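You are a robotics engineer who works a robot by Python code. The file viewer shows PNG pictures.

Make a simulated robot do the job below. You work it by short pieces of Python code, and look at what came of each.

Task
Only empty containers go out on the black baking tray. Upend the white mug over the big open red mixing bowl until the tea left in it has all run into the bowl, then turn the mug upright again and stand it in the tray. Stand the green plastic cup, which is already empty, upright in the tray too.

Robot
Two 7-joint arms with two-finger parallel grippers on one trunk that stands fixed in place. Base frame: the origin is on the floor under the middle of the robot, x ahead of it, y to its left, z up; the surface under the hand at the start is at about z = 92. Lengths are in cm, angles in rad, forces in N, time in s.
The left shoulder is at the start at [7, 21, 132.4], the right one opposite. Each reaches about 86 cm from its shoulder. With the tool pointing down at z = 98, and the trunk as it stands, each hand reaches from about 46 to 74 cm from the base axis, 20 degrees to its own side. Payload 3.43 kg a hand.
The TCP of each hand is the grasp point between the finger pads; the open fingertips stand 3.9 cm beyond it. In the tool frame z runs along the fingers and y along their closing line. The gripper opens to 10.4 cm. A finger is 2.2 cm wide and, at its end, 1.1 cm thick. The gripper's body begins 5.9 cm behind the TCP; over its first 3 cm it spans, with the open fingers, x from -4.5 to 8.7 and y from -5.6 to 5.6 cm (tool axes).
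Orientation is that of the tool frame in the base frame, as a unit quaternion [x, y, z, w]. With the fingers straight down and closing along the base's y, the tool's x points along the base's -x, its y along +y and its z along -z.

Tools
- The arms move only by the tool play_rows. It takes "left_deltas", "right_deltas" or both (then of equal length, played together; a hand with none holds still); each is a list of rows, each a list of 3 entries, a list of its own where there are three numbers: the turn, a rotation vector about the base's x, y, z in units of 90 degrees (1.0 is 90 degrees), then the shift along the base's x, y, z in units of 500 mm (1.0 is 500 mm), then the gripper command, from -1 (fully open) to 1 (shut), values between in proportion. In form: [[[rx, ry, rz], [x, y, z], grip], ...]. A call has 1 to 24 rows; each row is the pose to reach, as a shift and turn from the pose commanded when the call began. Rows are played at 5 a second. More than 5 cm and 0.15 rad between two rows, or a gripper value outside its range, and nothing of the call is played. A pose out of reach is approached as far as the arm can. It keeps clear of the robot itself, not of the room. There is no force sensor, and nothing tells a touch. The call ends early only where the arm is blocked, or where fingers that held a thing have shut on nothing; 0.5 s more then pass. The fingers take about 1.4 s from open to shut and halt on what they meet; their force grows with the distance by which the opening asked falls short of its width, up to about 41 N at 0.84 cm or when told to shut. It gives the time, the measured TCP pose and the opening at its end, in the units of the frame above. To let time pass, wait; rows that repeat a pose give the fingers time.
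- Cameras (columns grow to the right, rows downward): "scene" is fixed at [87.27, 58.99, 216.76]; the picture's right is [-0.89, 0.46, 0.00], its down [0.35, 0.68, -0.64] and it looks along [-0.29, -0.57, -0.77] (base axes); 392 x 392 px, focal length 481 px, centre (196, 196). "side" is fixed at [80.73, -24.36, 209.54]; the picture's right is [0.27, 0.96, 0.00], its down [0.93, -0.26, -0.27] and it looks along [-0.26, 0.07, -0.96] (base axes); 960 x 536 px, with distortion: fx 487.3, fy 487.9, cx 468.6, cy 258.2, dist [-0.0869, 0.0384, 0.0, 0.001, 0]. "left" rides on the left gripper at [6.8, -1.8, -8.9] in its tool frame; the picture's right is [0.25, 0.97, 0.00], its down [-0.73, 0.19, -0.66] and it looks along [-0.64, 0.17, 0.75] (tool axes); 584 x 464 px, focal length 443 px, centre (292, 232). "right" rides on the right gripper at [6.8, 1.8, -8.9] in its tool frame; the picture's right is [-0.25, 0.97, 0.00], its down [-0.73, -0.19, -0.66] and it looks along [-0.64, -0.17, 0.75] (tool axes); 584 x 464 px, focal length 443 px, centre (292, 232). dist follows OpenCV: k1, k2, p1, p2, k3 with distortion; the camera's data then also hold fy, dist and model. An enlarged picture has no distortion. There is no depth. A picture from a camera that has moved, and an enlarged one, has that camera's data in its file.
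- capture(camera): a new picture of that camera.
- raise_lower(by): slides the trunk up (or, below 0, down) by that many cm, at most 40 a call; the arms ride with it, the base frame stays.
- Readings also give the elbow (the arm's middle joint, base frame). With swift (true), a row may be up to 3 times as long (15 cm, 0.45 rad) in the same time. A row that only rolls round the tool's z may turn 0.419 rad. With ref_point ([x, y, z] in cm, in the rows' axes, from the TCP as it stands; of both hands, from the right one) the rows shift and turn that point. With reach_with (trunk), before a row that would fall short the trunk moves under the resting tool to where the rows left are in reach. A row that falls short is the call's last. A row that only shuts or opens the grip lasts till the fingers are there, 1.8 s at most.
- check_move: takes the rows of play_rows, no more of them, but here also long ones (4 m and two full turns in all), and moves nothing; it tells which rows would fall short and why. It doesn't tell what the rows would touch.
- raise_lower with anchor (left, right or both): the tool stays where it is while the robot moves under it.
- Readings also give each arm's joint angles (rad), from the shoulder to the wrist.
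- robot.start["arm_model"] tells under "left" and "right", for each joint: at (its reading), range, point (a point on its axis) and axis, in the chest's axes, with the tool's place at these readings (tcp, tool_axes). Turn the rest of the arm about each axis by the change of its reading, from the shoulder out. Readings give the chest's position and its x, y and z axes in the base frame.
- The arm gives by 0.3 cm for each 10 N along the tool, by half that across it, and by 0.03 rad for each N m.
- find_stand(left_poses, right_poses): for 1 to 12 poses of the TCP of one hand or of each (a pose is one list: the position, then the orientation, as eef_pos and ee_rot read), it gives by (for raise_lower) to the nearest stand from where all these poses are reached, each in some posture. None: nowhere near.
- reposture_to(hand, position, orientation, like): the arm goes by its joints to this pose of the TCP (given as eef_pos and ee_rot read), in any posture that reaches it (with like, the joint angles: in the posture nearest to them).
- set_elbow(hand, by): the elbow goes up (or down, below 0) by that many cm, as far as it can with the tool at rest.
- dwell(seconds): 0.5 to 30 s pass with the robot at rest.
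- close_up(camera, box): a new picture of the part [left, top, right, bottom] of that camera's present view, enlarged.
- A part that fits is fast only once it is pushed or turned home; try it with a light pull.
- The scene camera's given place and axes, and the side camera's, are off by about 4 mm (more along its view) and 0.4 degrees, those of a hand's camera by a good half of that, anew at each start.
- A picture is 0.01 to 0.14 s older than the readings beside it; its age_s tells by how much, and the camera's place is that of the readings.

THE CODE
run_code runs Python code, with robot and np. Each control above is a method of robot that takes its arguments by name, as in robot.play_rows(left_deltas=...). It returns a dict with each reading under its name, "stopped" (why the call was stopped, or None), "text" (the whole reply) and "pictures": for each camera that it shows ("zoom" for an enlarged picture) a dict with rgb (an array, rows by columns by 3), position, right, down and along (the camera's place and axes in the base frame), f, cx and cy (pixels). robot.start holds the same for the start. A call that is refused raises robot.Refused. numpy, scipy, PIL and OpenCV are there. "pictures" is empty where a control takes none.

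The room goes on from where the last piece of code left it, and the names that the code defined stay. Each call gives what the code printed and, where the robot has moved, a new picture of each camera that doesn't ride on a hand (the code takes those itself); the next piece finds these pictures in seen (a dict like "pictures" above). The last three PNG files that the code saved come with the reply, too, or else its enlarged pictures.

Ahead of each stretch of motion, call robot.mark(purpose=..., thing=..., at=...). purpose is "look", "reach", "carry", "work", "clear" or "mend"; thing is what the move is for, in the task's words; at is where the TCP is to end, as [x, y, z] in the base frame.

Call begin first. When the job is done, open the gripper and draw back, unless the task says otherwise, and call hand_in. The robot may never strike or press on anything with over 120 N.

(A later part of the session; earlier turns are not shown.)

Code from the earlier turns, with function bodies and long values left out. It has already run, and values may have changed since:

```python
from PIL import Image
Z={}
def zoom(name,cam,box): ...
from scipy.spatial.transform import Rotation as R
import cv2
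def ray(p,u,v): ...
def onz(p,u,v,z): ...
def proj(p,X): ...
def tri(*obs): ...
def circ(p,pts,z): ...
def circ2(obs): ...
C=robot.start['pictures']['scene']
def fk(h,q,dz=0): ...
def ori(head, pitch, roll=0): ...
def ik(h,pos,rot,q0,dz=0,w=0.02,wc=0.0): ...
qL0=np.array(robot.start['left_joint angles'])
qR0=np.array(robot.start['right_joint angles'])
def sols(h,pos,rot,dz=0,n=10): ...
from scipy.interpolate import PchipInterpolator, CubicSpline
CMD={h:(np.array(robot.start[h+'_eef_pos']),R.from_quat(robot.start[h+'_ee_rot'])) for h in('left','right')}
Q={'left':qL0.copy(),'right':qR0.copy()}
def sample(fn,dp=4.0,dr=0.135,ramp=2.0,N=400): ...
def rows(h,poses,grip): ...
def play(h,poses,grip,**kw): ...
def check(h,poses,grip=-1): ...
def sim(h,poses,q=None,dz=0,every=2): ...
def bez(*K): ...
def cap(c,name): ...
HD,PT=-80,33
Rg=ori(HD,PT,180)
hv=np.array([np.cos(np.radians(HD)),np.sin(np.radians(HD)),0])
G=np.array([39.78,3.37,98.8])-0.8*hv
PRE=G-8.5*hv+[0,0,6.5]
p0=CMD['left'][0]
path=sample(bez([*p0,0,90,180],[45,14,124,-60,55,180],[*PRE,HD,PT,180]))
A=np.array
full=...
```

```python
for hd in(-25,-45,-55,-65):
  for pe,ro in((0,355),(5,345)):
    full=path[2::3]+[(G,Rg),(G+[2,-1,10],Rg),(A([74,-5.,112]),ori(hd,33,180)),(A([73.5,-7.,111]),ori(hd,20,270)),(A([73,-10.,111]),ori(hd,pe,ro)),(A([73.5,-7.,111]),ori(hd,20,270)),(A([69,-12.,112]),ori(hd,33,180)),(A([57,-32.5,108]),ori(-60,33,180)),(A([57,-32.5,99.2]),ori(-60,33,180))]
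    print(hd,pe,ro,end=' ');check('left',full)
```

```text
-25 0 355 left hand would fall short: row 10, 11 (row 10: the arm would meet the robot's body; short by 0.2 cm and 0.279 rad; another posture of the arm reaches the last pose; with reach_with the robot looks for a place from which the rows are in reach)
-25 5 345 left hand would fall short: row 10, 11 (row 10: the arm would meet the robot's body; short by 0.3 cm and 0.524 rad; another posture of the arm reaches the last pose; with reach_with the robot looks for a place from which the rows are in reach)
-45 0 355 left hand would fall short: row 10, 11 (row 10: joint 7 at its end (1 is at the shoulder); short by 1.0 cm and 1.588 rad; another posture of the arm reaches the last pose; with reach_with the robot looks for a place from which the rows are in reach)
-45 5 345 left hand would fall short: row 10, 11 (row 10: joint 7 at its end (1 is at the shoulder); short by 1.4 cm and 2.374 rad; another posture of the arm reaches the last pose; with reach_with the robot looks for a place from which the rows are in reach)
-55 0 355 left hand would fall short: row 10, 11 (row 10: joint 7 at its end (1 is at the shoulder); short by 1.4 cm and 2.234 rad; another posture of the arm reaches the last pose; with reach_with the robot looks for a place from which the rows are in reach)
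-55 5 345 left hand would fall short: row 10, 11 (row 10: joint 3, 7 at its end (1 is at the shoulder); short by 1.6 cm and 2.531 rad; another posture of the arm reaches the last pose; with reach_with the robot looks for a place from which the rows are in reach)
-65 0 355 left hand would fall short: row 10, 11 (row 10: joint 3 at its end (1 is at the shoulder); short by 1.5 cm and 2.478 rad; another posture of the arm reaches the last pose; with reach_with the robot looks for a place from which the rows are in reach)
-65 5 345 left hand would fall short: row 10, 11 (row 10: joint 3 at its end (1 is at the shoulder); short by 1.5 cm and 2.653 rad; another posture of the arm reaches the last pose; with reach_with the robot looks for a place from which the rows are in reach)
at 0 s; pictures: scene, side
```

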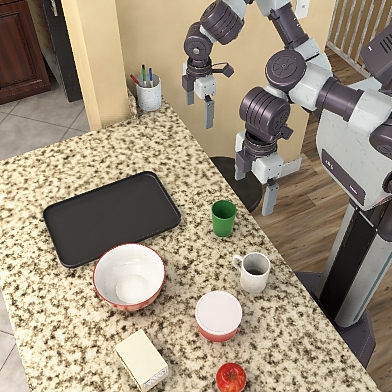

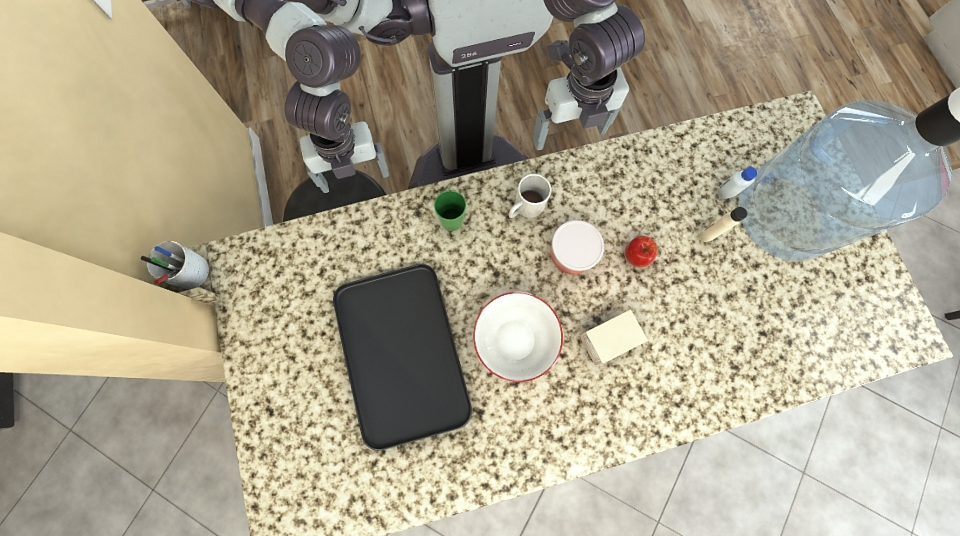

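```python
def rows(h,poses,grip):
    p0,r0=CMD[h];g=np.broadcast_to(grip,len(poses));out=[];prev=np.zeros(3)
    for (p,r),gi in zip(poses,g):
        v=(r*r0.inv()).as_rotvec();n=np.linalg.norm(v)
        if n>1e-6:
            w=v*(1-2*np.pi/n)
            if np.linalg.norm(w-prev)<np.linalg.norm(v-prev): v=w
        prev=v;out.append([(v/(np.pi/2)).tolist(),((p-p0)/50).tolist(),float(gi)])
    return out
for hd in(-25,-35,-45,-55):
  for pe,ro in((0,355),):
    full=path[2::3]+[(G,Rg),(G+[2,-1,10],Rg),(A([74,-5.,112]),ori(hd,33,180)),(A([73.5,-7.,111]),ori(hd,20,270)),(A([73,-10.,111]),ori(hd,pe,ro)),(A([73.5,-7.,111]),ori(hd,20,270)),(A([69,-12.,112]),ori(hd,33,180)),(A([57,-32.5,108]),ori(-60,33,180)),(A([57,-32.5,99.2]),ori(-60,33,180))]
    print(hd,pe,ro,end=' ');check('left',full)
```

```text
-25 0 355 every row is in reach
-35 0 355 every row is in reach
-45 0 355 every row is in reach
-55 0 355 every row is in reach
at 0 s; pictures: scene, side
```

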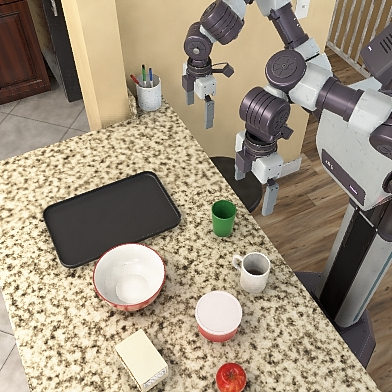

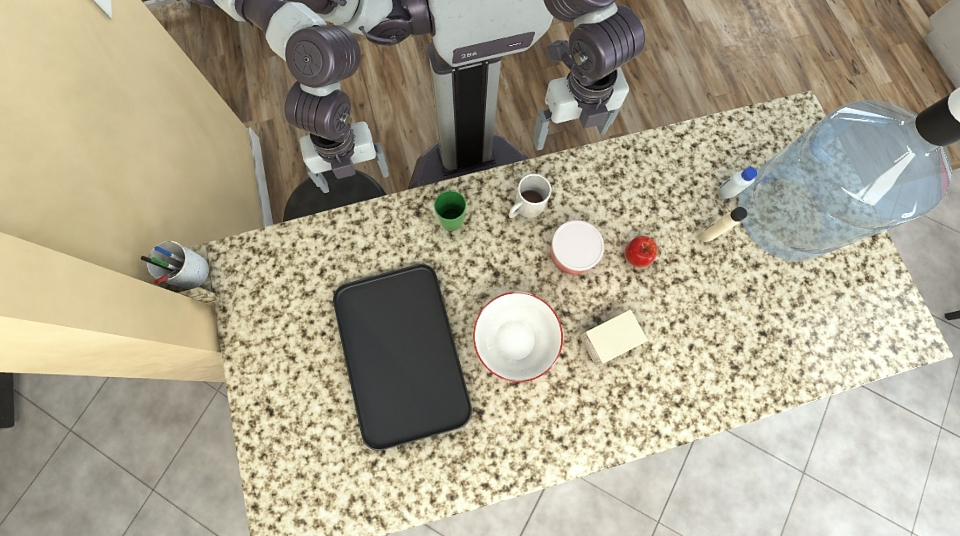

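```python
robot.mark(purpose='reach',thing='white mug',at=G.tolist())
r=play('left',path,-1)
def overlay(p,name,circles):
    im=np.array(p['rgb']).astype('uint8').copy();t=np.linspace(0,2*np.pi,60)
    for x,y,z,rr in circles:
        for u,v in proj(p,np.c_[x+rr*np.cos(t),y+rr*np.sin(t),z+0*t]):
            if abs(u)<3000 and abs(v)<3000: cv2.circle(im,(int(round(u)),int(round(v))),1,(255,0,255),-1)
    Image.fromarray(im).save(name+'.png')
p=cap('left','l1');overlay(p,'l1',[(39.78,3.37,101.86,4.0),(39.75,3.37,92,3.78)])
```

```text
t: 4.1
left_eef_pos: [38.02, 12.66, 105.45]
left_ee_rot: [0.566, 0.673, -0.306, 0.365]
left_grip_width: 10.42
left_joint angles: [1.497, 1.187, -2.028, 2.283, -0.271, 0.089, 1.072]
left_elbow: [22.67, 52.63, 129.86]
right_eef_pos: [38.08, -34.51, 129.82]
right_ee_rot: [0.0, 1.0, 0.001, 0.0]
right_grip_width: 10.4
right_joint angles: [-0.211, 2.381, 0.508, 2.068, -1.272, 0.763, 2.492]
right_elbow: [15.16, -44.15, 157.88]
left joints allow a turn about the tool's z of: [4.014, -1.92]
trunk travel left (down, up): [-81.9, 12.1]
chest position: [0.37, 0.09, 132.39]
chest axes: [[1.0, 0.0, -0.0027], [0.0, 1.0, -0.0001], [0.0027, 0.0001, 1.0]]
err [-0.15  0.13  0.15] [ 0. -0. -0.]
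at 4 s; pictures: scene, side, l1.png
```

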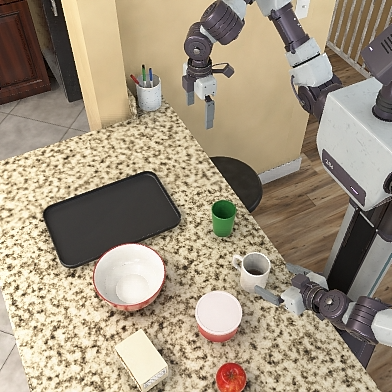

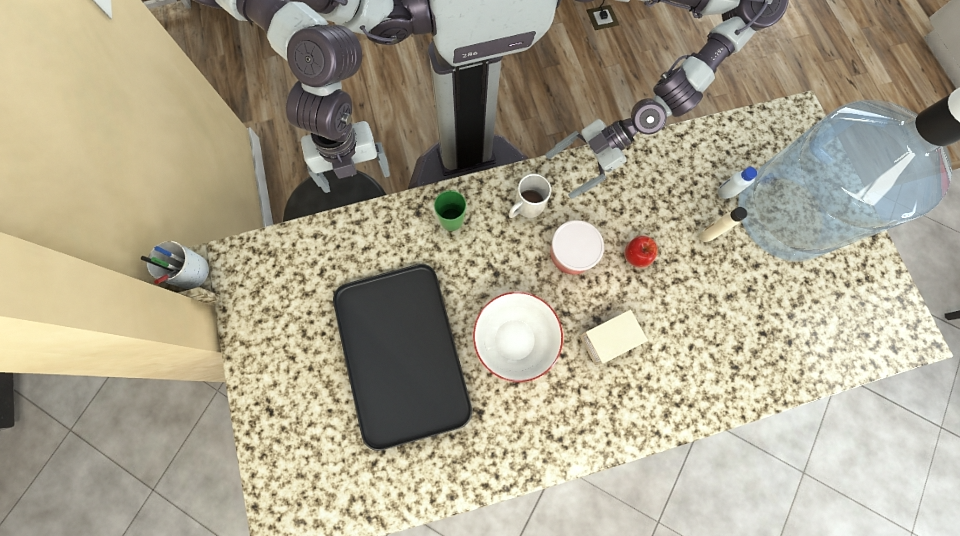

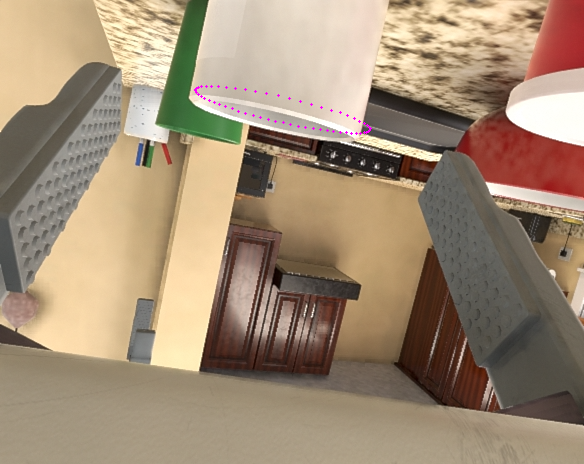

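```python
def mark_pts(name,pts):
    p=Z[name];im=np.array(p['rgb']).astype('uint8').copy()
    for u,v in proj(p,np.array(pts)): cv2.circle(im,(int(round(u)),int(round(v))),2,(255,0,255),-1)
    Image.fromarray(im).save(name+'.png');print(proj(p,np.array(pts)))
T=np.array(r['left_eef_pos']);Rt=R.from_quat(r['left_ee_rot'])
tips=[T+Rt.apply([sx*1.1,sy*5.21,3.9]) for sx in(-1,1) for sy in(-1,1)]
zoom('s1','side',[500,125,620,225]);mark_pts('s1',tips)
zoom('c1','scene',[228,242,308,322]);mark_pts('c1',tips)
mark_pts('l1',tips)
```

```text
s1 (538, 960, 3) {'position': array([ 80.73, -24.36, 209.54]), 'right': array([0.27, 0.96, 0.  ]), 'down': array([ 0.93, -0.26, -0.27]), 'along': array([-0.26,  0.07, -0.96]), 'f': 2577.1, 'cx': -8.8, 'cy': 713.2, 'age_s': 0.077}
[[403.51 174.74]
 [514.24 369.01]
 [420.59 183.34]
 [529.86 374.58]]
c1 (392, 392, 3) {'position': array([ 87.27,  58.99, 216.76]), 'right': array([-0.89,  0.46,  0.  ]), 'down': array([ 0.35,  0.68, -0.64]), 'along': array([-0.29, -0.57, -0.77]), 'f': 2358.9, 'cx': -156.8, 'cy': -225.4, 'age_s': 0.052}
[[279.32 105.59]
 [139.41 205.77]
 [289.65 137.83]
 [150.94 238.4 ]]
[[125.55 127.39]
 [425.32 194.5 ]
 [126.71  60.01]
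 [455.31 141.73]]
at 4 s; pictures: s1.png, c1.png, l1.png
```

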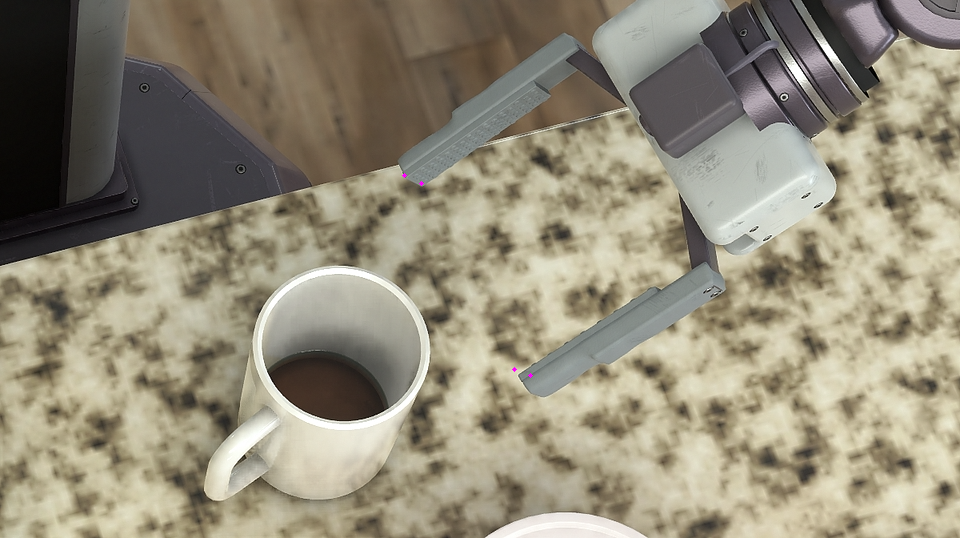

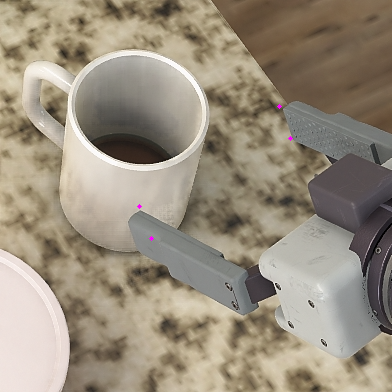

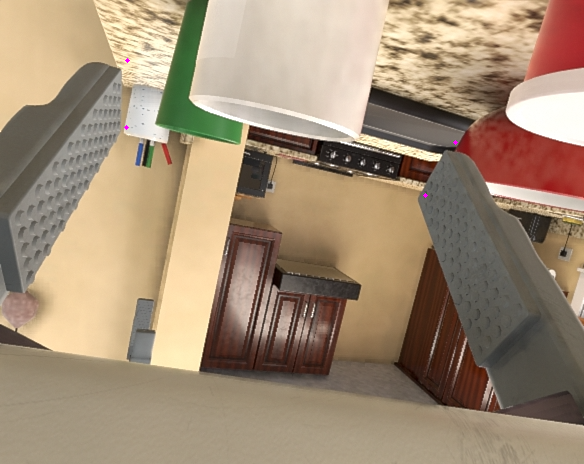

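```python
robot.mark(purpose='reach',thing='white mug',at=G.tolist())
pa=sample(bez([*PRE,HD,PT,180],[*G,HD,PT,180]),dp=2.5)
r=play('left',pa+[pa[-1]],[-1]*len(pa)+[1])
GM=(np.array(r['left_eef_pos']),R.from_quat(r['left_ee_rot']))
zoom('s2','side',[490,135,610,235]);zoom('c2','scene',[222,236,302,316]);p=cap('left','l2')
```

```text
t: 7.5
left_eef_pos: [39.52, 4.29, 98.96]
left_ee_rot: [0.566, 0.674, -0.306, 0.364]
left_grip_width: 7.88
left_joint angles: [1.302, 0.873, -2.028, 2.143, -0.108, -0.103, 1.045]
left_elbow: [31.02, 46.2, 124.64]
right_eef_pos: [38.08, -34.61, 129.8]
right_ee_rot: [0.0, 1.0, 0.001, 0.0]
right_grip_width: 10.4
right_joint angles: [-0.209, 2.381, 0.508, 2.07, -1.272, 0.763, 2.492]
right_elbow: [15.16, -44.15, 157.88]
left joints allow a turn about the tool's z of: [4.014, -1.92]
trunk travel left (down, up): [-81.9, 12.1]
chest position: [0.43, -0.07, 132.39]
chest axes: [[1.0, 0.0, -0.0031], [0.0, 1.0, 0.0004], [0.0031, -0.0004, 1.0]]
err [-0.12  0.13  0.16] [ 0.  0. -0.]
s2 (538, 960, 3) {'position': array([ 80.73, -24.36, 209.54]), 'right': array([0.27, 0.96, 0.  ]), 'down': array([ 0.93, -0.26, -0.27]), 'along': array([-0.26,  0.07, -0.96]), 'f': 2586.0, 'cx': 43.7, 'cy': 660.7, 'age_s': 0.094}
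c2 (392, 392, 3) {'position': array([ 87.27,  58.99, 216.76]), 'right': array([-0.89,  0.46,  0.  ]), 'down': array([ 0.35,  0.68, -0.64]), 'along': array([-0.29, -0.57, -0.77]), 'f': 2358.9, 'cx': -127.4, 'cy': -196.0, 'age_s': 0.069}
at 8 s; pictures: scene, side, s2.png, c2.png, l2.png
```

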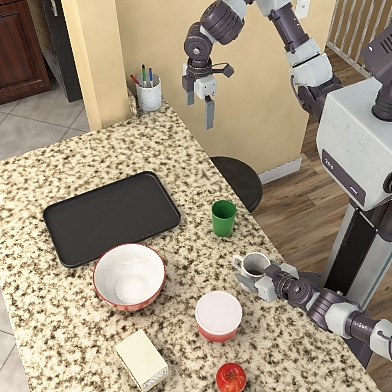

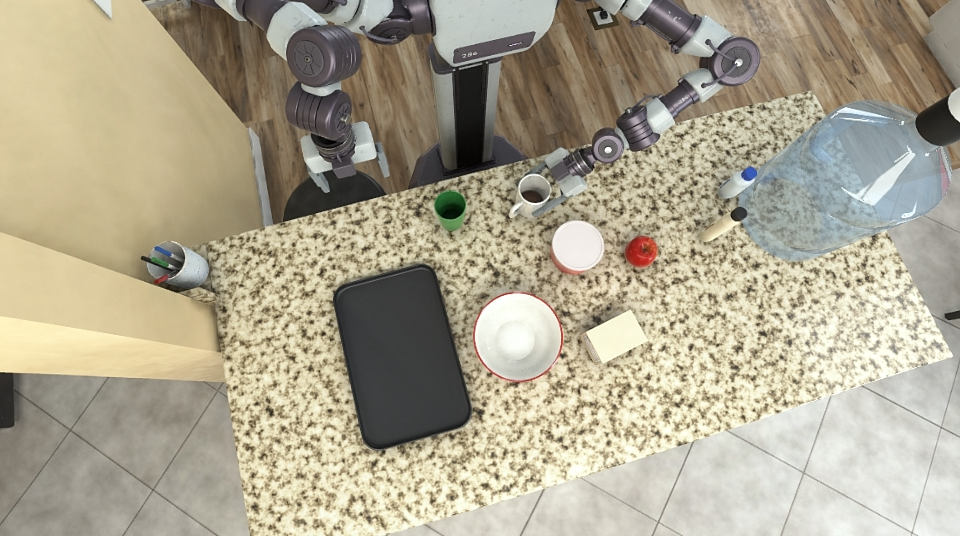

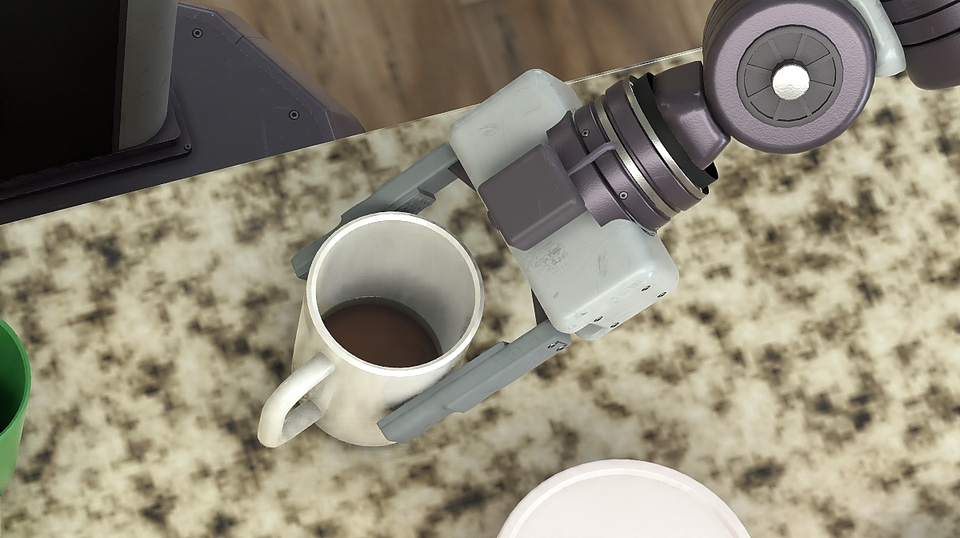

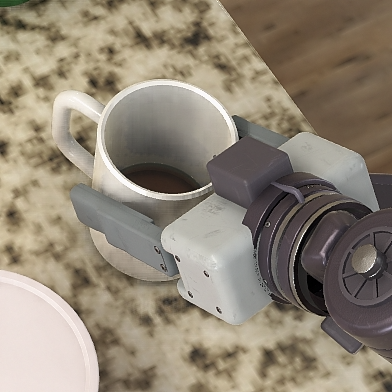

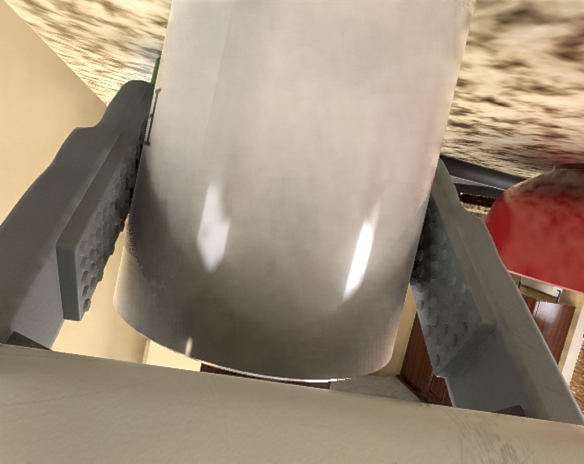

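```python
for z in(93,94,95): print('tea',z,circ(Z['s_mug'],[(385,229),(410,214),(440,208),(475,213),(510,235),(533,272)],z))
MC=A([39.7,3.37,0.]);toT=lambda X:GM[1].inv().apply(np.atleast_2d(X)-GM[0])
t=np.linspace(0,2*np.pi,48,endpoint=False)
ring=lambda c,z,rr:np.c_[c[0]+rr*np.cos(t),c[1]+rr*np.sin(t),z+0*t]
rimT=toT(ring(MC,101.9,4.0));rimC=toT(MC+[0,0,101.9])[0];upT=GM[1].inv().apply([0,0,1])
hd_=A([np.cos(np.radians(-65)),np.sin(np.radians(-65)),0])
mugT=toT(np.vstack([ring(MC,z,4.0) for z in np.linspace(92,101.9,6)]+[[MC+hd_*d+[0,0,z] for d in(5.5,7.9) for z in(94,96,98,101)]]))
box=lambda x,y,z:A([[a,b,c] for a in np.linspace(*x,3) for b in np.linspace(*y,5) for c in np.linspace(*z,6)])
gripT=np.vstack([box((-1.1,1.1),(4,6),(-6,4.3)),box((-1.1,1.1),(-6,-4),(-6,4.3)),box((-4.5,3),(-6.3,6.3),(-12,-5.9)),box((3,10),(-4,1),(-13,-6.5)),box((-5.5,5.5),(-5.5,5.5),(-30,-15))])
OB={'bowl':ring([72.1,-10.56],101.2,10),'lid':np.vstack([ring([55,9.7],z,rr) for z in(96,98.4) for rr in(2,4,6.3)]),'cup':np.vstack([ring([38.55,-17.2],z,3.8) for z in(96,99,102.4)]),'box':box((73,83),(4.6,18),(97,98.7)),'apple':ring([60.4,25.2],99,3.5)}
from scipy.spatial import cKDTree
def clear(p,r,pts):
    W=r.apply(pts)+p;return {k:round(float(cKDTree(v).query(W)[0].min()),1) for k,v in OB.items()}
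BC=A([72.1,-10.56,0]);PH=-42
pit=PchipInterpolator([0,50,100,140,178],[33,27,18,8,-3])
lipz=PchipInterpolator([0,40,70,90,110,150],[114,111.5,107.2,104.8,104.3,104.3])
def pour(a):
    r=ori(PH,float(pit(a)),180+a);u=r.apply(upT);tilt=np.degrees(np.arccos(u[2]))
    # rim centre: stands so that the lip stays near the bowl's middle
    d=A([np.cos(np.radians(-160)),np.sin(np.radians(-160)),0])
    c=BC-d*(0.7+4*max(u[2],-0.15));c[2]=float(lipz(tilt))+4*np.sin(np.radians(tilt))
    return c-r.apply(rimC),r
for a in(0,25,50,70,80,90,100,110,130,150,178):
    p,r_=pour(a);W=r_.apply(rimT)+p;u=r_.apply(upT)
    print(a,p,'tilt',round(np.degrees(np.arccos(u[2]))),'dir',round(np.degrees(np.arctan2(u[1],u[0]))),'lip',W[W[:,2].argmin()],clear(p,r_,np.vstack([mugT,gripT])))
A0=45
pe,_=pour(A0)
def carry(s):
    K=A([G,G+[0,0,14],G+[8,-5,14],[68,-9.5,113],pe]);
    while len(K)>1: K=K[:-1]*(1-s)+K[1:]*s
    sm=lambda x:(lambda y:y*y*(3-2*y))(np.clip(x,0,1))
    a=A0*np.clip((s-0.75)/0.25,0,1)**2
    return K[0],ori(HD+(PH-HD)*sm((s-0.1)/0.8),float(pit(a)),180+a)
pc=sample(carry,dp=3.0,dr=0.125,ramp=2.5);print(len(pc))
for p,r_ in pc: print(p,round(np.degrees(np.arccos(r_.apply(upT)[2]))),clear(p,r_,np.vstack([mugT,gripT])))
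check('left',pc[1::2]+[pour(a) for a in(60,80,100,120,140,160,178)],1)
q=sim('left',pc[1::2]+[pour(a) for a in(60,80,100,120,140,160,178)])
```

```text
tea 93 (array([39.95,  3.36,  3.44]), np.float64(0.01))
tea 94 (array([40.3 ,  3.12,  3.41]), np.float64(0.01))
tea 95 (array([40.65,  2.88,  3.38]), np.float64(0.01))
0 [ 75.82  -8.35 111.07] tilt 0 dir 144 lip [ 73.32  -6.55 114.  ] {'bowl': 3.2, 'lid': 12.2, 'cup': 25.3, 'box': 10.1, 'apple': 21.6}
25 [ 76.6   -7.69 111.73] tilt 21 dir -146 lip [ 73.1  -11.03 113.01] {'bowl': 4.0, 'lid': 11.7, 'cup': 27.8, 'box': 8.8, 'apple': 20.5}
50 [ 76.91  -7.55 111.82] tilt 43 dir -153 lip [ 72.89 -10.62 111.16] {'bowl': 3.6, 'lid': 13.2, 'cup': 27.0, 'box': 7.8, 'apple': 19.5}
70 [ 76.69  -7.82 110.73] tilt 61 dir -158 lip [ 72.82 -10.48 108.51] {'bowl': 2.6, 'lid': 13.3, 'cup': 25.3, 'box': 8.5, 'apple': 18.3}
80 [ 76.41  -8.06 110.14] tilt 70 dir -161 lip [ 72.72 -10.22 107.18] {'bowl': 2.7, 'lid': 12.9, 'cup': 24.5, 'box': 8.8, 'apple': 17.4}
90 [ 76.03  -8.37 109.52] tilt 79 dir -164 lip [ 72.8  -10.48 105.9 ] {'bowl': 2.9, 'lid': 12.3, 'cup': 24.0, 'box': 8.9, 'apple': 16.6}
100 [ 75.53  -8.73 109.11] tilt 88 dir -167 lip [ 72.75 -10.28 104.9 ] {'bowl': 3.4, 'lid': 10.7, 'cup': 23.8, 'box': 8.6, 'apple': 16.1}
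110 [ 74.95  -9.13 109.23] tilt 97 dir -170 lip [ 72.82 -10.63 104.53] {'bowl': 3.3, 'lid': 9.4, 'cup': 23.7, 'box': 9.0, 'apple': 16.3}
130 [ 74.59  -9.6  109.63] tilt 115 dir -177 lip [ 73.9  -10.53 104.3 ] {'bowl': 2.6, 'lid': 7.3, 'cup': 21.7, 'box': 9.5, 'apple': 15.5}
150 [ 73.99 -10.12 109.74] tilt 132 dir 172 lip [ 74.83 -11.04 104.3 ] {'bowl': 2.4, 'lid': 5.8, 'cup': 19.1, 'box': 8.6, 'apple': 13.4}
178 [ 72.77 -10.88 109.33] tilt 150 dir 141 lip [ 74.82 -12.77 104.3 ] {'bowl': 3.0, 'lid': 3.7, 'cup': 18.1, 'box': 7.7, 'apple': 10.7}
22
[39.65  4.15 99.39] 0 {'bowl': 18.6, 'lid': 4.0, 'cup': 10.3, 'box': 26.9, 'apple': 15.7}
[ 39.74   4.1  101.13] 0 {'bowl': 18.3, 'lid': 4.3, 'cup': 10.2, 'box': 26.9, 'apple': 16.1}
[ 40.19   3.83 103.84] 0 {'bowl': 17.7, 'lid': 5.4, 'cup': 10.1, 'box': 26.6, 'apple': 16.9}
[ 41.26   3.24 106.46] 0 {'bowl': 16.9, 'lid': 5.3, 'cup': 10.2, 'box': 25.9, 'apple': 17.9}
[ 43.01   2.31 108.56] 0 {'bowl': 15.7, 'lid': 5.2, 'cup': 10.7, 'box': 24.6, 'apple': 18.9}
[ 45.24   1.2  110.03] 0 {'bowl': 13.3, 'lid': 5.6, 'cup': 10.9, 'box': 23.0, 'apple': 19.4}
[ 47.72   0.03 110.99] 0 {'bowl': 10.7, 'lid': 6.1, 'cup': 10.7, 'box': 21.3, 'apple': 19.4}
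[ 50.3   -1.12 111.62] 0 {'bowl': 8.4, 'lid': 6.6, 'cup': 11.1, 'box': 19.5, 'apple': 19.4}
[ 52.95  -2.23 112.03] 0 {'bowl': 6.7, 'lid': 7.1, 'cup': 12.2, 'box': 17.9, 'apple': 19.5}
[ 55.64  -3.29 112.3 ] 0 {'bowl': 5.2, 'lid': 7.8, 'cup': 13.9, 'box': 16.3, 'apple': 19.6}
[ 58.36  -4.28 112.45] 0 {'bowl': 4.3, 'lid': 8.6, 'cup': 16.0, 'box': 14.7, 'apple': 19.9}
[ 61.12  -5.2  112.53] 0 {'bowl': 4.4, 'lid': 9.3, 'cup': 18.2, 'box': 13.3, 'apple': 20.2}
[ 63.9   -6.04 112.54] 0 {'bowl': 4.4, 'lid': 9.4, 'cup': 19.1, 'box': 12.2, 'apple': 20.5}
[ 66.71  -6.76 112.5 ] 1 {'bowl': 4.3, 'lid': 9.7, 'cup': 20.2, 'box': 11.5, 'apple': 20.7}
[ 69.55  -7.34 112.41] 4 {'bowl': 5.1, 'lid': 10.5, 'cup': 22.4, 'box': 11.0, 'apple': 20.6}
[ 71.84  -7.66 112.29] 11 {'bowl': 5.5, 'lid': 10.8, 'cup': 24.2, 'box': 10.9, 'apple': 20.3}
[ 73.37  -7.77 112.19] 16 {'bowl': 5.4, 'lid': 10.9, 'cup': 25.3, 'box': 10.3, 'apple': 20.2}
[ 74.56  -7.79 112.1 ] 22 {'bowl': 5.2, 'lid': 11.1, 'cup': 26.4, 'box': 9.7, 'apple': 20.3}
[ 75.54  -7.74 112.01] 28 {'bowl': 4.6, 'lid': 11.6, 'cup': 27.2, 'box': 9.0, 'apple': 20.1}
[ 76.32  -7.64 111.92] 34 {'bowl': 4.2, 'lid': 12.2, 'cup': 27.5, 'box': 8.1, 'apple': 19.7}
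[ 76.76  -7.56 111.87] 38 {'bowl': 3.9, 'lid': 12.6, 'cup': 27.4, 'box': 7.8, 'apple': 19.6}
[ 76.9   -7.54 111.85] 39 {'bowl': 3.7, 'lid': 12.7, 'cup': 27.4, 'box': 7.7, 'apple': 19.5}
every row is in reach
0 [ 39.74   4.1  101.13] [ 1.33  0.88 -1.97  2.17 -0.17 -0.11  1.1 ] 0.0 el [ 30.65  46.7  125.31] j5 [ 36.42  27.12 115.79]
2 [ 45.24   1.2  110.03] [ 1.51  0.81 -1.81  2.2  -0.34 -0.21  1.46] 0.0 el [ 33.55  44.66 129.96] j5 [ 39.71  23.62 124.78]
4 [ 55.64  -3.29 112.3 ] [ 1.53  0.58 -1.72  1.95 -0.44 -0.38  1.71] 0.0 el [ 38.32  37.94 130.77] j5 [ 45.38  16.83 127.33]
6 [ 66.71  -6.76 112.5 ] [ 1.51  0.35 -1.66  1.52 -0.49 -0.37  1.75] 0.0 el [ 41.37  30.19 130.21] j5 [ 52.53  10.79 127.62]
8 [ 74.56  -7.79 112.1 ] [ 1.54  0.19 -1.78  1.13 -0.34 -0.16  1.28] 0.0 el [ 42.41  24.7  130.56] j5 [ 57.79   8.87 126.07]
10 [ 76.9   -7.54 111.85] [ 1.53  0.14 -1.85  1.   -0.23 -0.07  0.96] 0.0 el [ 42.51  23.25 130.18] j5 [ 59.17   9.11 124.73]
12 [ 76.41  -8.06 110.14] [ 1.51  0.14 -2.02  1.03  0.01 -0.12  0.42] 0.0 el [ 42.42  23.29 129.14] j5 [ 58.15   9.59 120.64]
14 [ 74.77  -9.37 109.4 ] [ 1.49  0.12 -2.18  1.08  0.3  -0.25 -0.25] 0.0 el [ 42.3   22.89 127.82] j5 [ 56.32   9.66 116.18]
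16 [ 73.59 -10.39 109.64] [ 1.42  0.08 -2.3   1.03  0.6  -0.34 -0.97] 0.0 el [ 41.9   21.46 125.19] j5 [ 55.12   9.52 111.41]
17 [ 72.77 -10.88 109.33] [ 1.36  0.05 -2.33  0.96  0.74 -0.36 -1.32] 0.0 el [ 41.36  20.42 122.97] j5 [ 54.42   9.14 108.49]
at 8 s; pictures: scene, side
```

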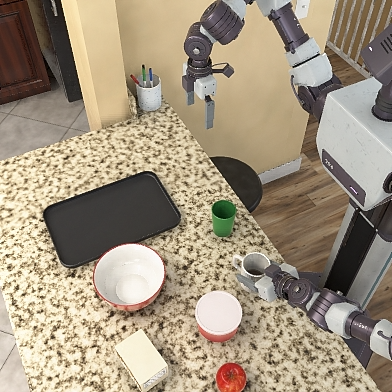

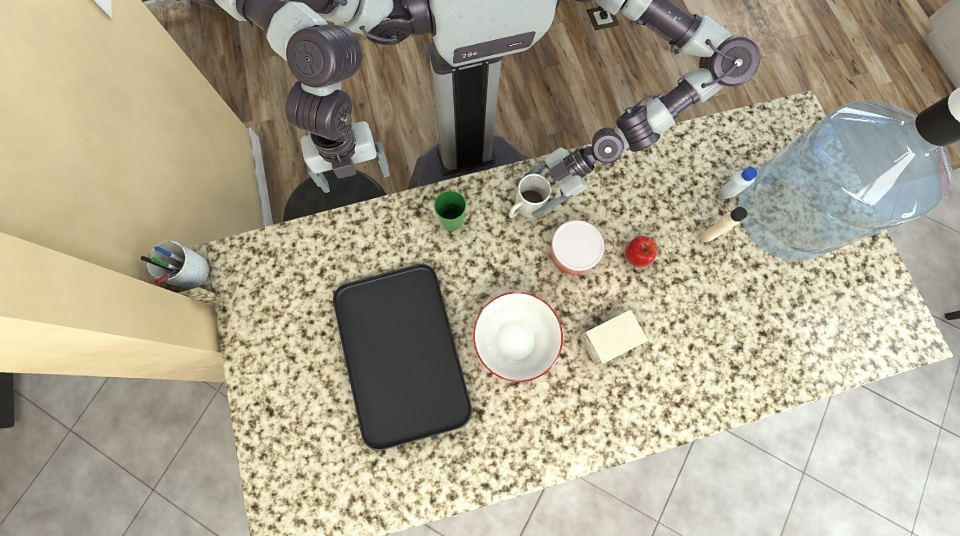

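```python
robot.mark(purpose='carry',thing='white mug',at=pe.tolist())
r=play('left',pc,1)
T=np.array(r['left_eef_pos']);Rt=R.from_quat(r['left_ee_rot'])
zoom('s3','side',[460,275,600,405]);zoom('c3','scene',[70,215,190,335]);p=cap('left','l3')
mark_pts('s3',(Rt.apply(rimT)+T)[::6]);mark_pts('c3',(Rt.apply(rimT)+T)[::6])
```

```text
t: 12.9
left_eef_pos: [76.65, -7.25, 111.93]
left_ee_rot: [0.59, 0.622, 0.012, 0.515]
left_grip_width: 7.88
left_joint angles: [1.646, 0.138, -2.103, 1.075, -0.103, -0.068, 1.175]
left_elbow: [42.31, 23.17, 133.47]
right_eef_pos: [38.09, -34.8, 129.89]
right_ee_rot: [0.0, 1.0, 0.001, 0.0]
right_grip_width: 10.4
right_joint angles: [-0.201, 2.382, 0.508, 2.07, -1.278, 0.77, 2.491]
right_elbow: [14.83, -44.13, 157.94]
left joints allow a turn about the tool's z of: [4.538, -3.84]
trunk travel left (down, up): [-81.9, 12.1]
chest position: [0.57, -0.05, 131.97]
chest axes: [[1.0, 0.0, -0.0046], [0.0, 1.0, 0.0014], [0.0046, -0.0014, 1.0]]
err [-0.25  0.29  0.08] [ 0.    0.01 -0.  ]
s3 (538, 960, 3) {'position': array([ 80.73, -24.36, 209.54]), 'right': array([0.27, 0.96, 0.  ]), 'down': array([ 0.93, -0.26, -0.27]), 'along': array([-0.26,  0.07, -0.96]), 'f': 1989.0, 'cx': 226.1, 'cy': -68.7, 'age_s': 0.055}
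c3 (392, 392, 3) {'position': array([ 87.27,  58.99, 216.76]), 'right': array([-0.89,  0.46,  0.  ]), 'down': array([ 0.35,  0.68, -0.64]), 'along': array([-0.29, -0.57, -0.77]), 'f': 1572.6, 'cx': 411.6, 'cy': -62.1, 'age_s': 0.097}
[[548.72 335.47]
 [587.58 284.23]
 [579.08 230.71]
 [530.76 206.4 ]
 [471.6  223.2 ]
 [433.81 271.06]
 [438.76 324.24]
 [486.   351.91]]
[[101.3  140.87]
 [135.68 159.02]
 [173.64 163.54]
 [191.81 152.07]
 [180.77 132.15]
 [148.04 115.15]
 [111.65 110.26]
 [ 91.83 120.57]]
at 13 s; pictures: scene, side, l3.png, s3.png, c3.png
```

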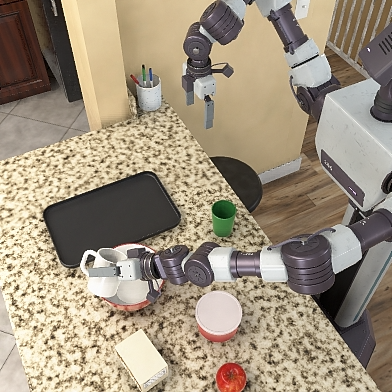

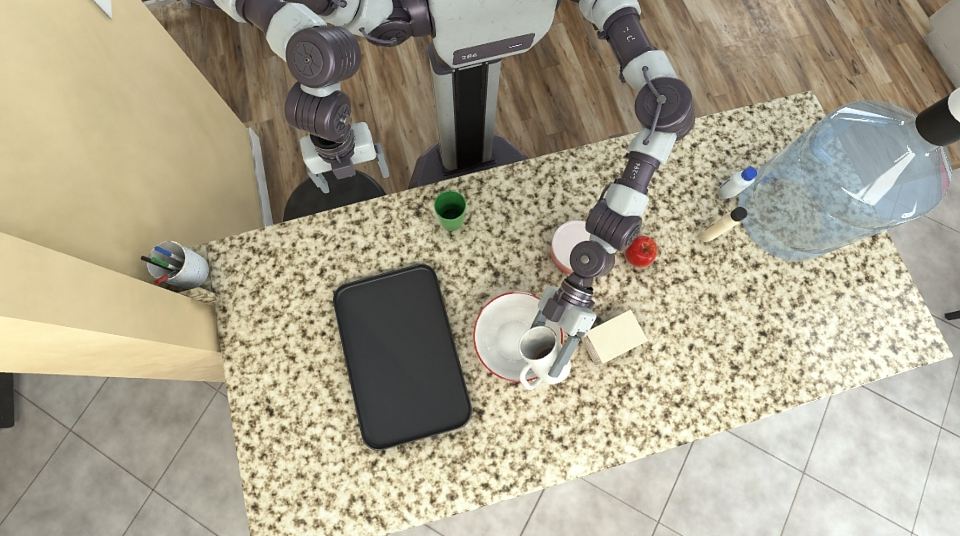

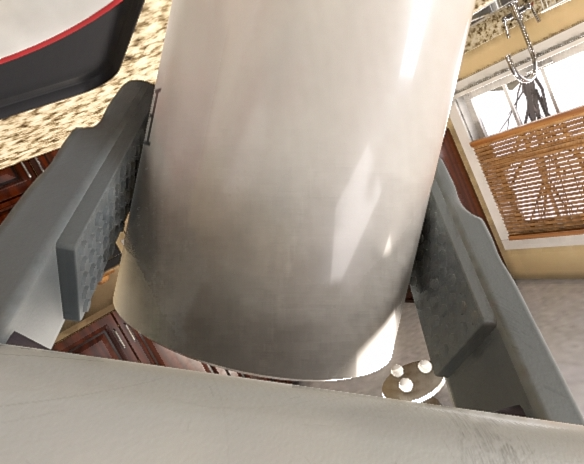

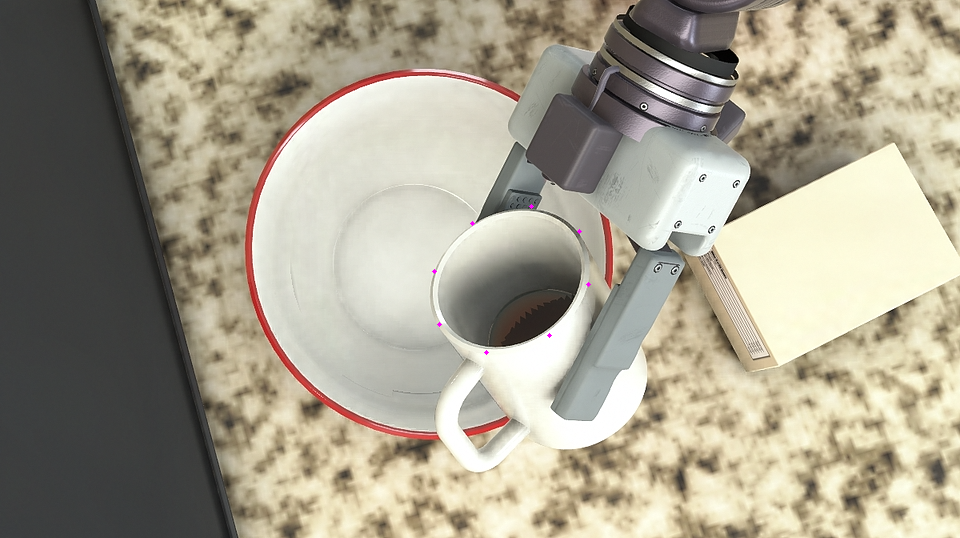

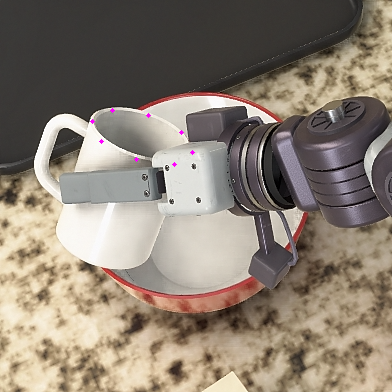

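```python
st=A([3,6,7,7,6,5,4.5,4.5,4.5,4.5,4.5,4.5,4.5,5,6,7,7.5,7.5,7.5,7.5,7,6,4,2]);al=A0+np.cumsum(st)/st.sum()*(178-A0)
pp=[pour(a) for a in al]
robot.mark(purpose='work',thing='white mug',at=pp[-1][0].tolist())
r=play('left',pp,1)
if r['stopped'] is None: robot.dwell(seconds=2.0)
zoom('s4','side',[460,275,600,405]);zoom('c4','scene',[70,215,190,335]);p=cap('left','l4')
```

```text
t: 18.1
left_eef_pos: [72.58, -10.61, 109.41]
left_ee_rot: [0.648, -0.236, 0.672, 0.271]
left_grip_width: 7.88
left_joint angles: [1.321, 0.113, -2.173, 1.049, 0.703, -0.309, -1.478]
left_elbow: [41.06, 22.74, 121.93]
right_eef_pos: [38.09, -34.81, 129.89]
right_ee_rot: [0.0, 1.0, 0.001, 0.0]
right_grip_width: 10.4
right_joint angles: [-0.204, 2.381, 0.506, 2.073, -1.272, 0.766, 2.494]
right_elbow: [15.02, -44.63, 157.95]
left joints allow a turn about the tool's z of: [1.745, -5.934]
trunk travel left (down, up): [-81.9, 12.1]
chest position: [0.65, -0.24, 132.38]
chest axes: [[1.0, 0.0, -0.0044], [0.0, 1.0, 0.0015], [0.0044, -0.0015, 1.0]]
err [-0.19  0.27  0.08] [0. 0. 0.]
s4 (538, 960, 3) {'position': array([ 80.73, -24.36, 209.54]), 'right': array([0.27, 0.96, 0.  ]), 'down': array([ 0.93, -0.26, -0.27]), 'along': array([-0.26,  0.07, -0.96]), 'f': 1989.0, 'cx': 226.1, 'cy': -68.7, 'age_s': 0.054}
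c4 (392, 392, 3) {'position': array([ 87.27,  58.99, 216.76]), 'right': array([-0.89,  0.46,  0.  ]), 'down': array([ 0.35,  0.68, -0.64]), 'along': array([-0.29, -0.57, -0.77]), 'f': 1572.6, 'cx': 411.6, 'cy': -62.1, 'age_s': 0.095}
at 20 s; pictures: scene, side, s4.png, c4.png, l4.png
```

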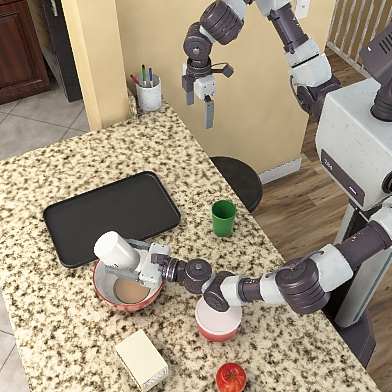

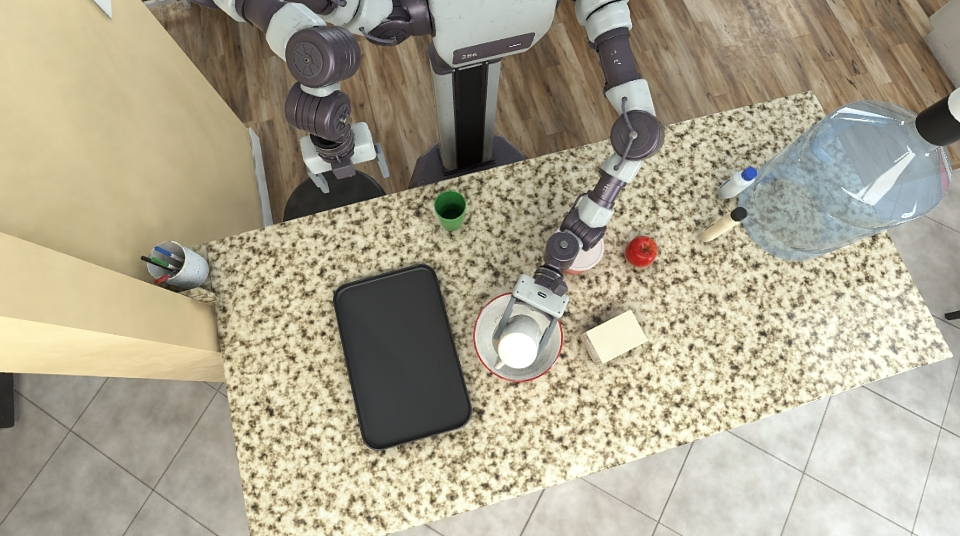

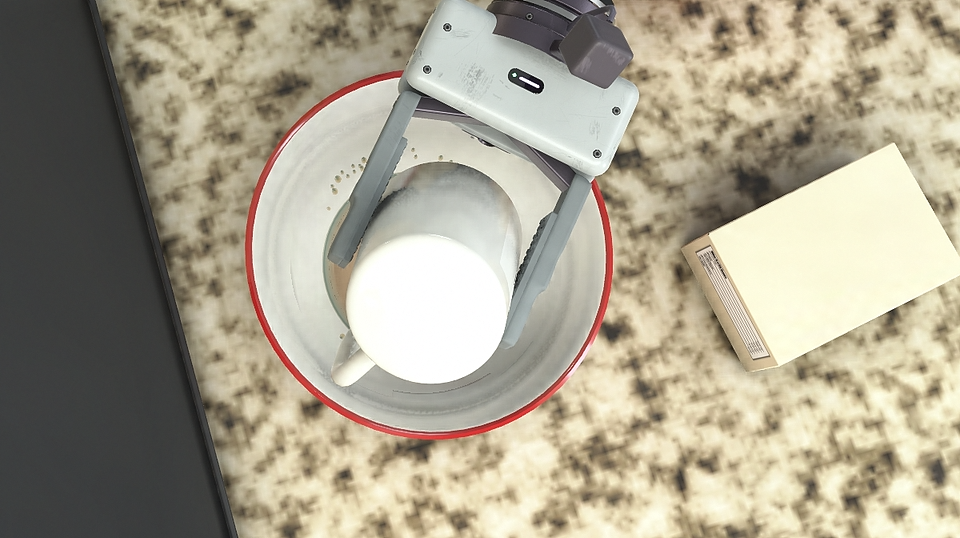

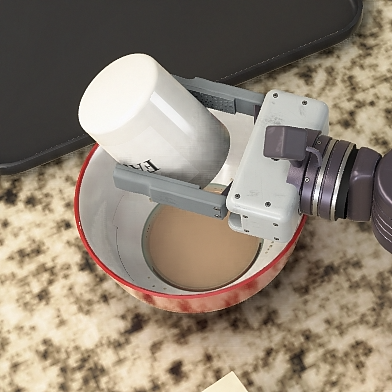

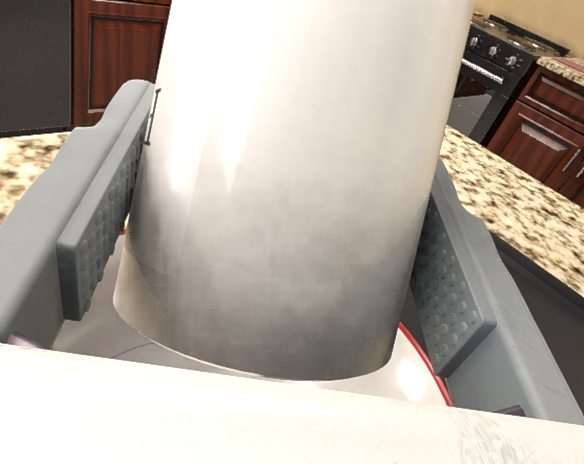

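```python
T=np.array(r['left_eef_pos']);Rt=R.from_quat(r['left_ee_rot'])
cc=tri((Z['s4'],596,47),(Z['c4'],283,143));print('camera cube',cc,Rt.inv().apply(cc[0]-T))
UP=A([72.5,-11,112.3])
def back(s):
    a=178*(1-s);p,r_=pour(a);w=np.clip((80-a)/80,0,1)**2
    return p+(UP-pour(0)[0])*w+[0,0,0.8*np.sin(np.pi*s)],r_
pb=sample(back,dr=0.146,ramp=1.8);print(len(pb))
for p,r_ in pb[::2]: print(p,clear(p,r_,np.vstack([mugT,gripT])))
baseT=toT(MC+[0,0,92])[0]
for xy,hd in(((61,-32.5),-52),((60,-32.5),-55)):
    Rp=ori(hd,33,180);Pp=A([*xy,92.3])-Rp.apply(baseT)
    pl=pb[3::4]+[(Pp+[0,0,9],Rp),(Pp,Rp)]
    print(xy,Pp,clear(Pp,Rp,np.vstack([mugT,gripT])),'cube',Rp.apply(Rt.inv().apply(cc[0]-T))+Pp);check('left',pl,1);q=sim('left',pl,every=100)
zoom('s5','side',[325,255,465,345]);overlay(Z['s5'],'s5',[(61,-32.5,92.3,3.8),(55.5,-43.3,92.3,3)])
zoom('c5','scene',[115,165,190,240]);overlay(Z['c5'],'c5',[(61,-32.5,92.3,3.8),(55.5,-43.3,92.3,3)])
```

```text
camera cube (array([ 66.43,  -2.05, 116.53]), [np.float64(0.12), np.float64(0.12)]) [ 7.69 -1.99 -9.93]
24
[ 72.88 -10.82 109.4 ] {'bowl': 2.9, 'lid': 4.0, 'cup': 18.1, 'box': 7.7, 'apple': 10.8}
[ 73.52 -10.43 109.85] {'bowl': 2.7, 'lid': 5.2, 'cup': 18.3, 'box': 8.2, 'apple': 12.2}
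[ 74.14 -10.   110.19] {'bowl': 2.9, 'lid': 6.6, 'cup': 19.8, 'box': 9.2, 'apple': 14.2}
[ 74.59  -9.6  110.23] {'bowl': 3.2, 'lid': 7.9, 'cup': 22.1, 'box': 10.0, 'apple': 16.0}
[ 74.84  -9.24 110.02] {'bowl': 3.8, 'lid': 9.6, 'cup': 23.9, 'box': 9.9, 'apple': 17.0}
[ 75.64  -8.66 109.93] {'bowl': 3.8, 'lid': 11.8, 'cup': 24.0, 'box': 9.3, 'apple': 16.9}
[ 76.35  -8.12 110.83] {'bowl': 3.5, 'lid': 13.5, 'cup': 24.7, 'box': 9.6, 'apple': 17.9}
[ 76.67  -7.82 111.8 ] {'bowl': 3.5, 'lid': 14.2, 'cup': 26.0, 'box': 9.0, 'apple': 19.4}
[ 76.43  -7.93 112.62] {'bowl': 4.6, 'lid': 13.6, 'cup': 27.0, 'box': 8.7, 'apple': 20.0}
[ 75.64  -8.49 112.67] {'bowl': 5.2, 'lid': 12.4, 'cup': 27.3, 'box': 9.8, 'apple': 21.0}
[ 74.34  -9.49 112.59] {'bowl': 5.6, 'lid': 12.4, 'cup': 25.5, 'box': 10.9, 'apple': 22.0}
[ 72.77 -10.78 112.35] {'bowl': 6.0, 'lid': 13.0, 'cup': 22.3, 'box': 13.5, 'apple': 23.8}
(61, -32.5) [ 60.39 -31.75  99.26] {'bowl': 6.0, 'lid': 16.7, 'cup': 3.9, 'box': 27.6, 'apple': 32.7} cube [ 51.11 -23.11  98.21]
every row is in reach
0 [ 73.85 -10.22 110.05] [ 1.32  0.16 -1.96  1.08  0.42 -0.23 -1.12] 0.0 el [ 41.14  23.85 122.58] j5 [ 54.74   9.29 112.07]
7 [ 60.39 -31.75  99.26] [ 0.99 -0.34 -1.23  0.77 -0.33 -0.43  0.93] 0.0 el [ 34.77   6.37 115.54] j5 [ 47.93 -11.62 112.28]
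(60, -32.5) [ 59.43 -31.72  99.26] {'bowl': 6.3, 'lid': 16.2, 'cup': 3.5, 'box': 27.3, 'apple': 32.0} cube [ 50.62 -22.61  98.21]
every row is in reach
0 [ 73.85 -10.22 110.05] [ 1.32  0.16 -1.96  1.08  0.42 -0.23 -1.12] 0.0 el [ 41.14  23.85 122.58] j5 [ 54.74   9.29 112.07]
7 [ 59.43 -31.72  99.26] [ 0.98 -0.32 -1.22  0.82 -0.36 -0.42  0.91] 0.0 el [ 34.92   7.16 115.12] j5 [ 47.94 -11.   112.3 ]
s5 (538, 960, 3) {'position': array([ 80.73, -24.36, 209.54]), 'right': array([0.27, 0.96, 0.  ]), 'down': array([ 0.93, -0.26, -0.27]), 'along': array([-0.26,  0.07, -0.96]), 'f': 2882.7, 'cx': 920.1, 'cy': 19.1, 'age_s': 0.054}
c5 (392, 392, 3) {'position': array([ 87.27,  58.99, 216.76]), 'right': array([-0.89,  0.46,  0.  ]), 'down': array([ 0.35,  0.68, -0.64]), 'along': array([-0.29, -0.57, -0.77]), 'f': 2516.2, 'cx': 423.4, 'cy': 162.0, 'age_s': 0.095}
at 20 s; pictures: scene, side, s5.png, c5.png
```

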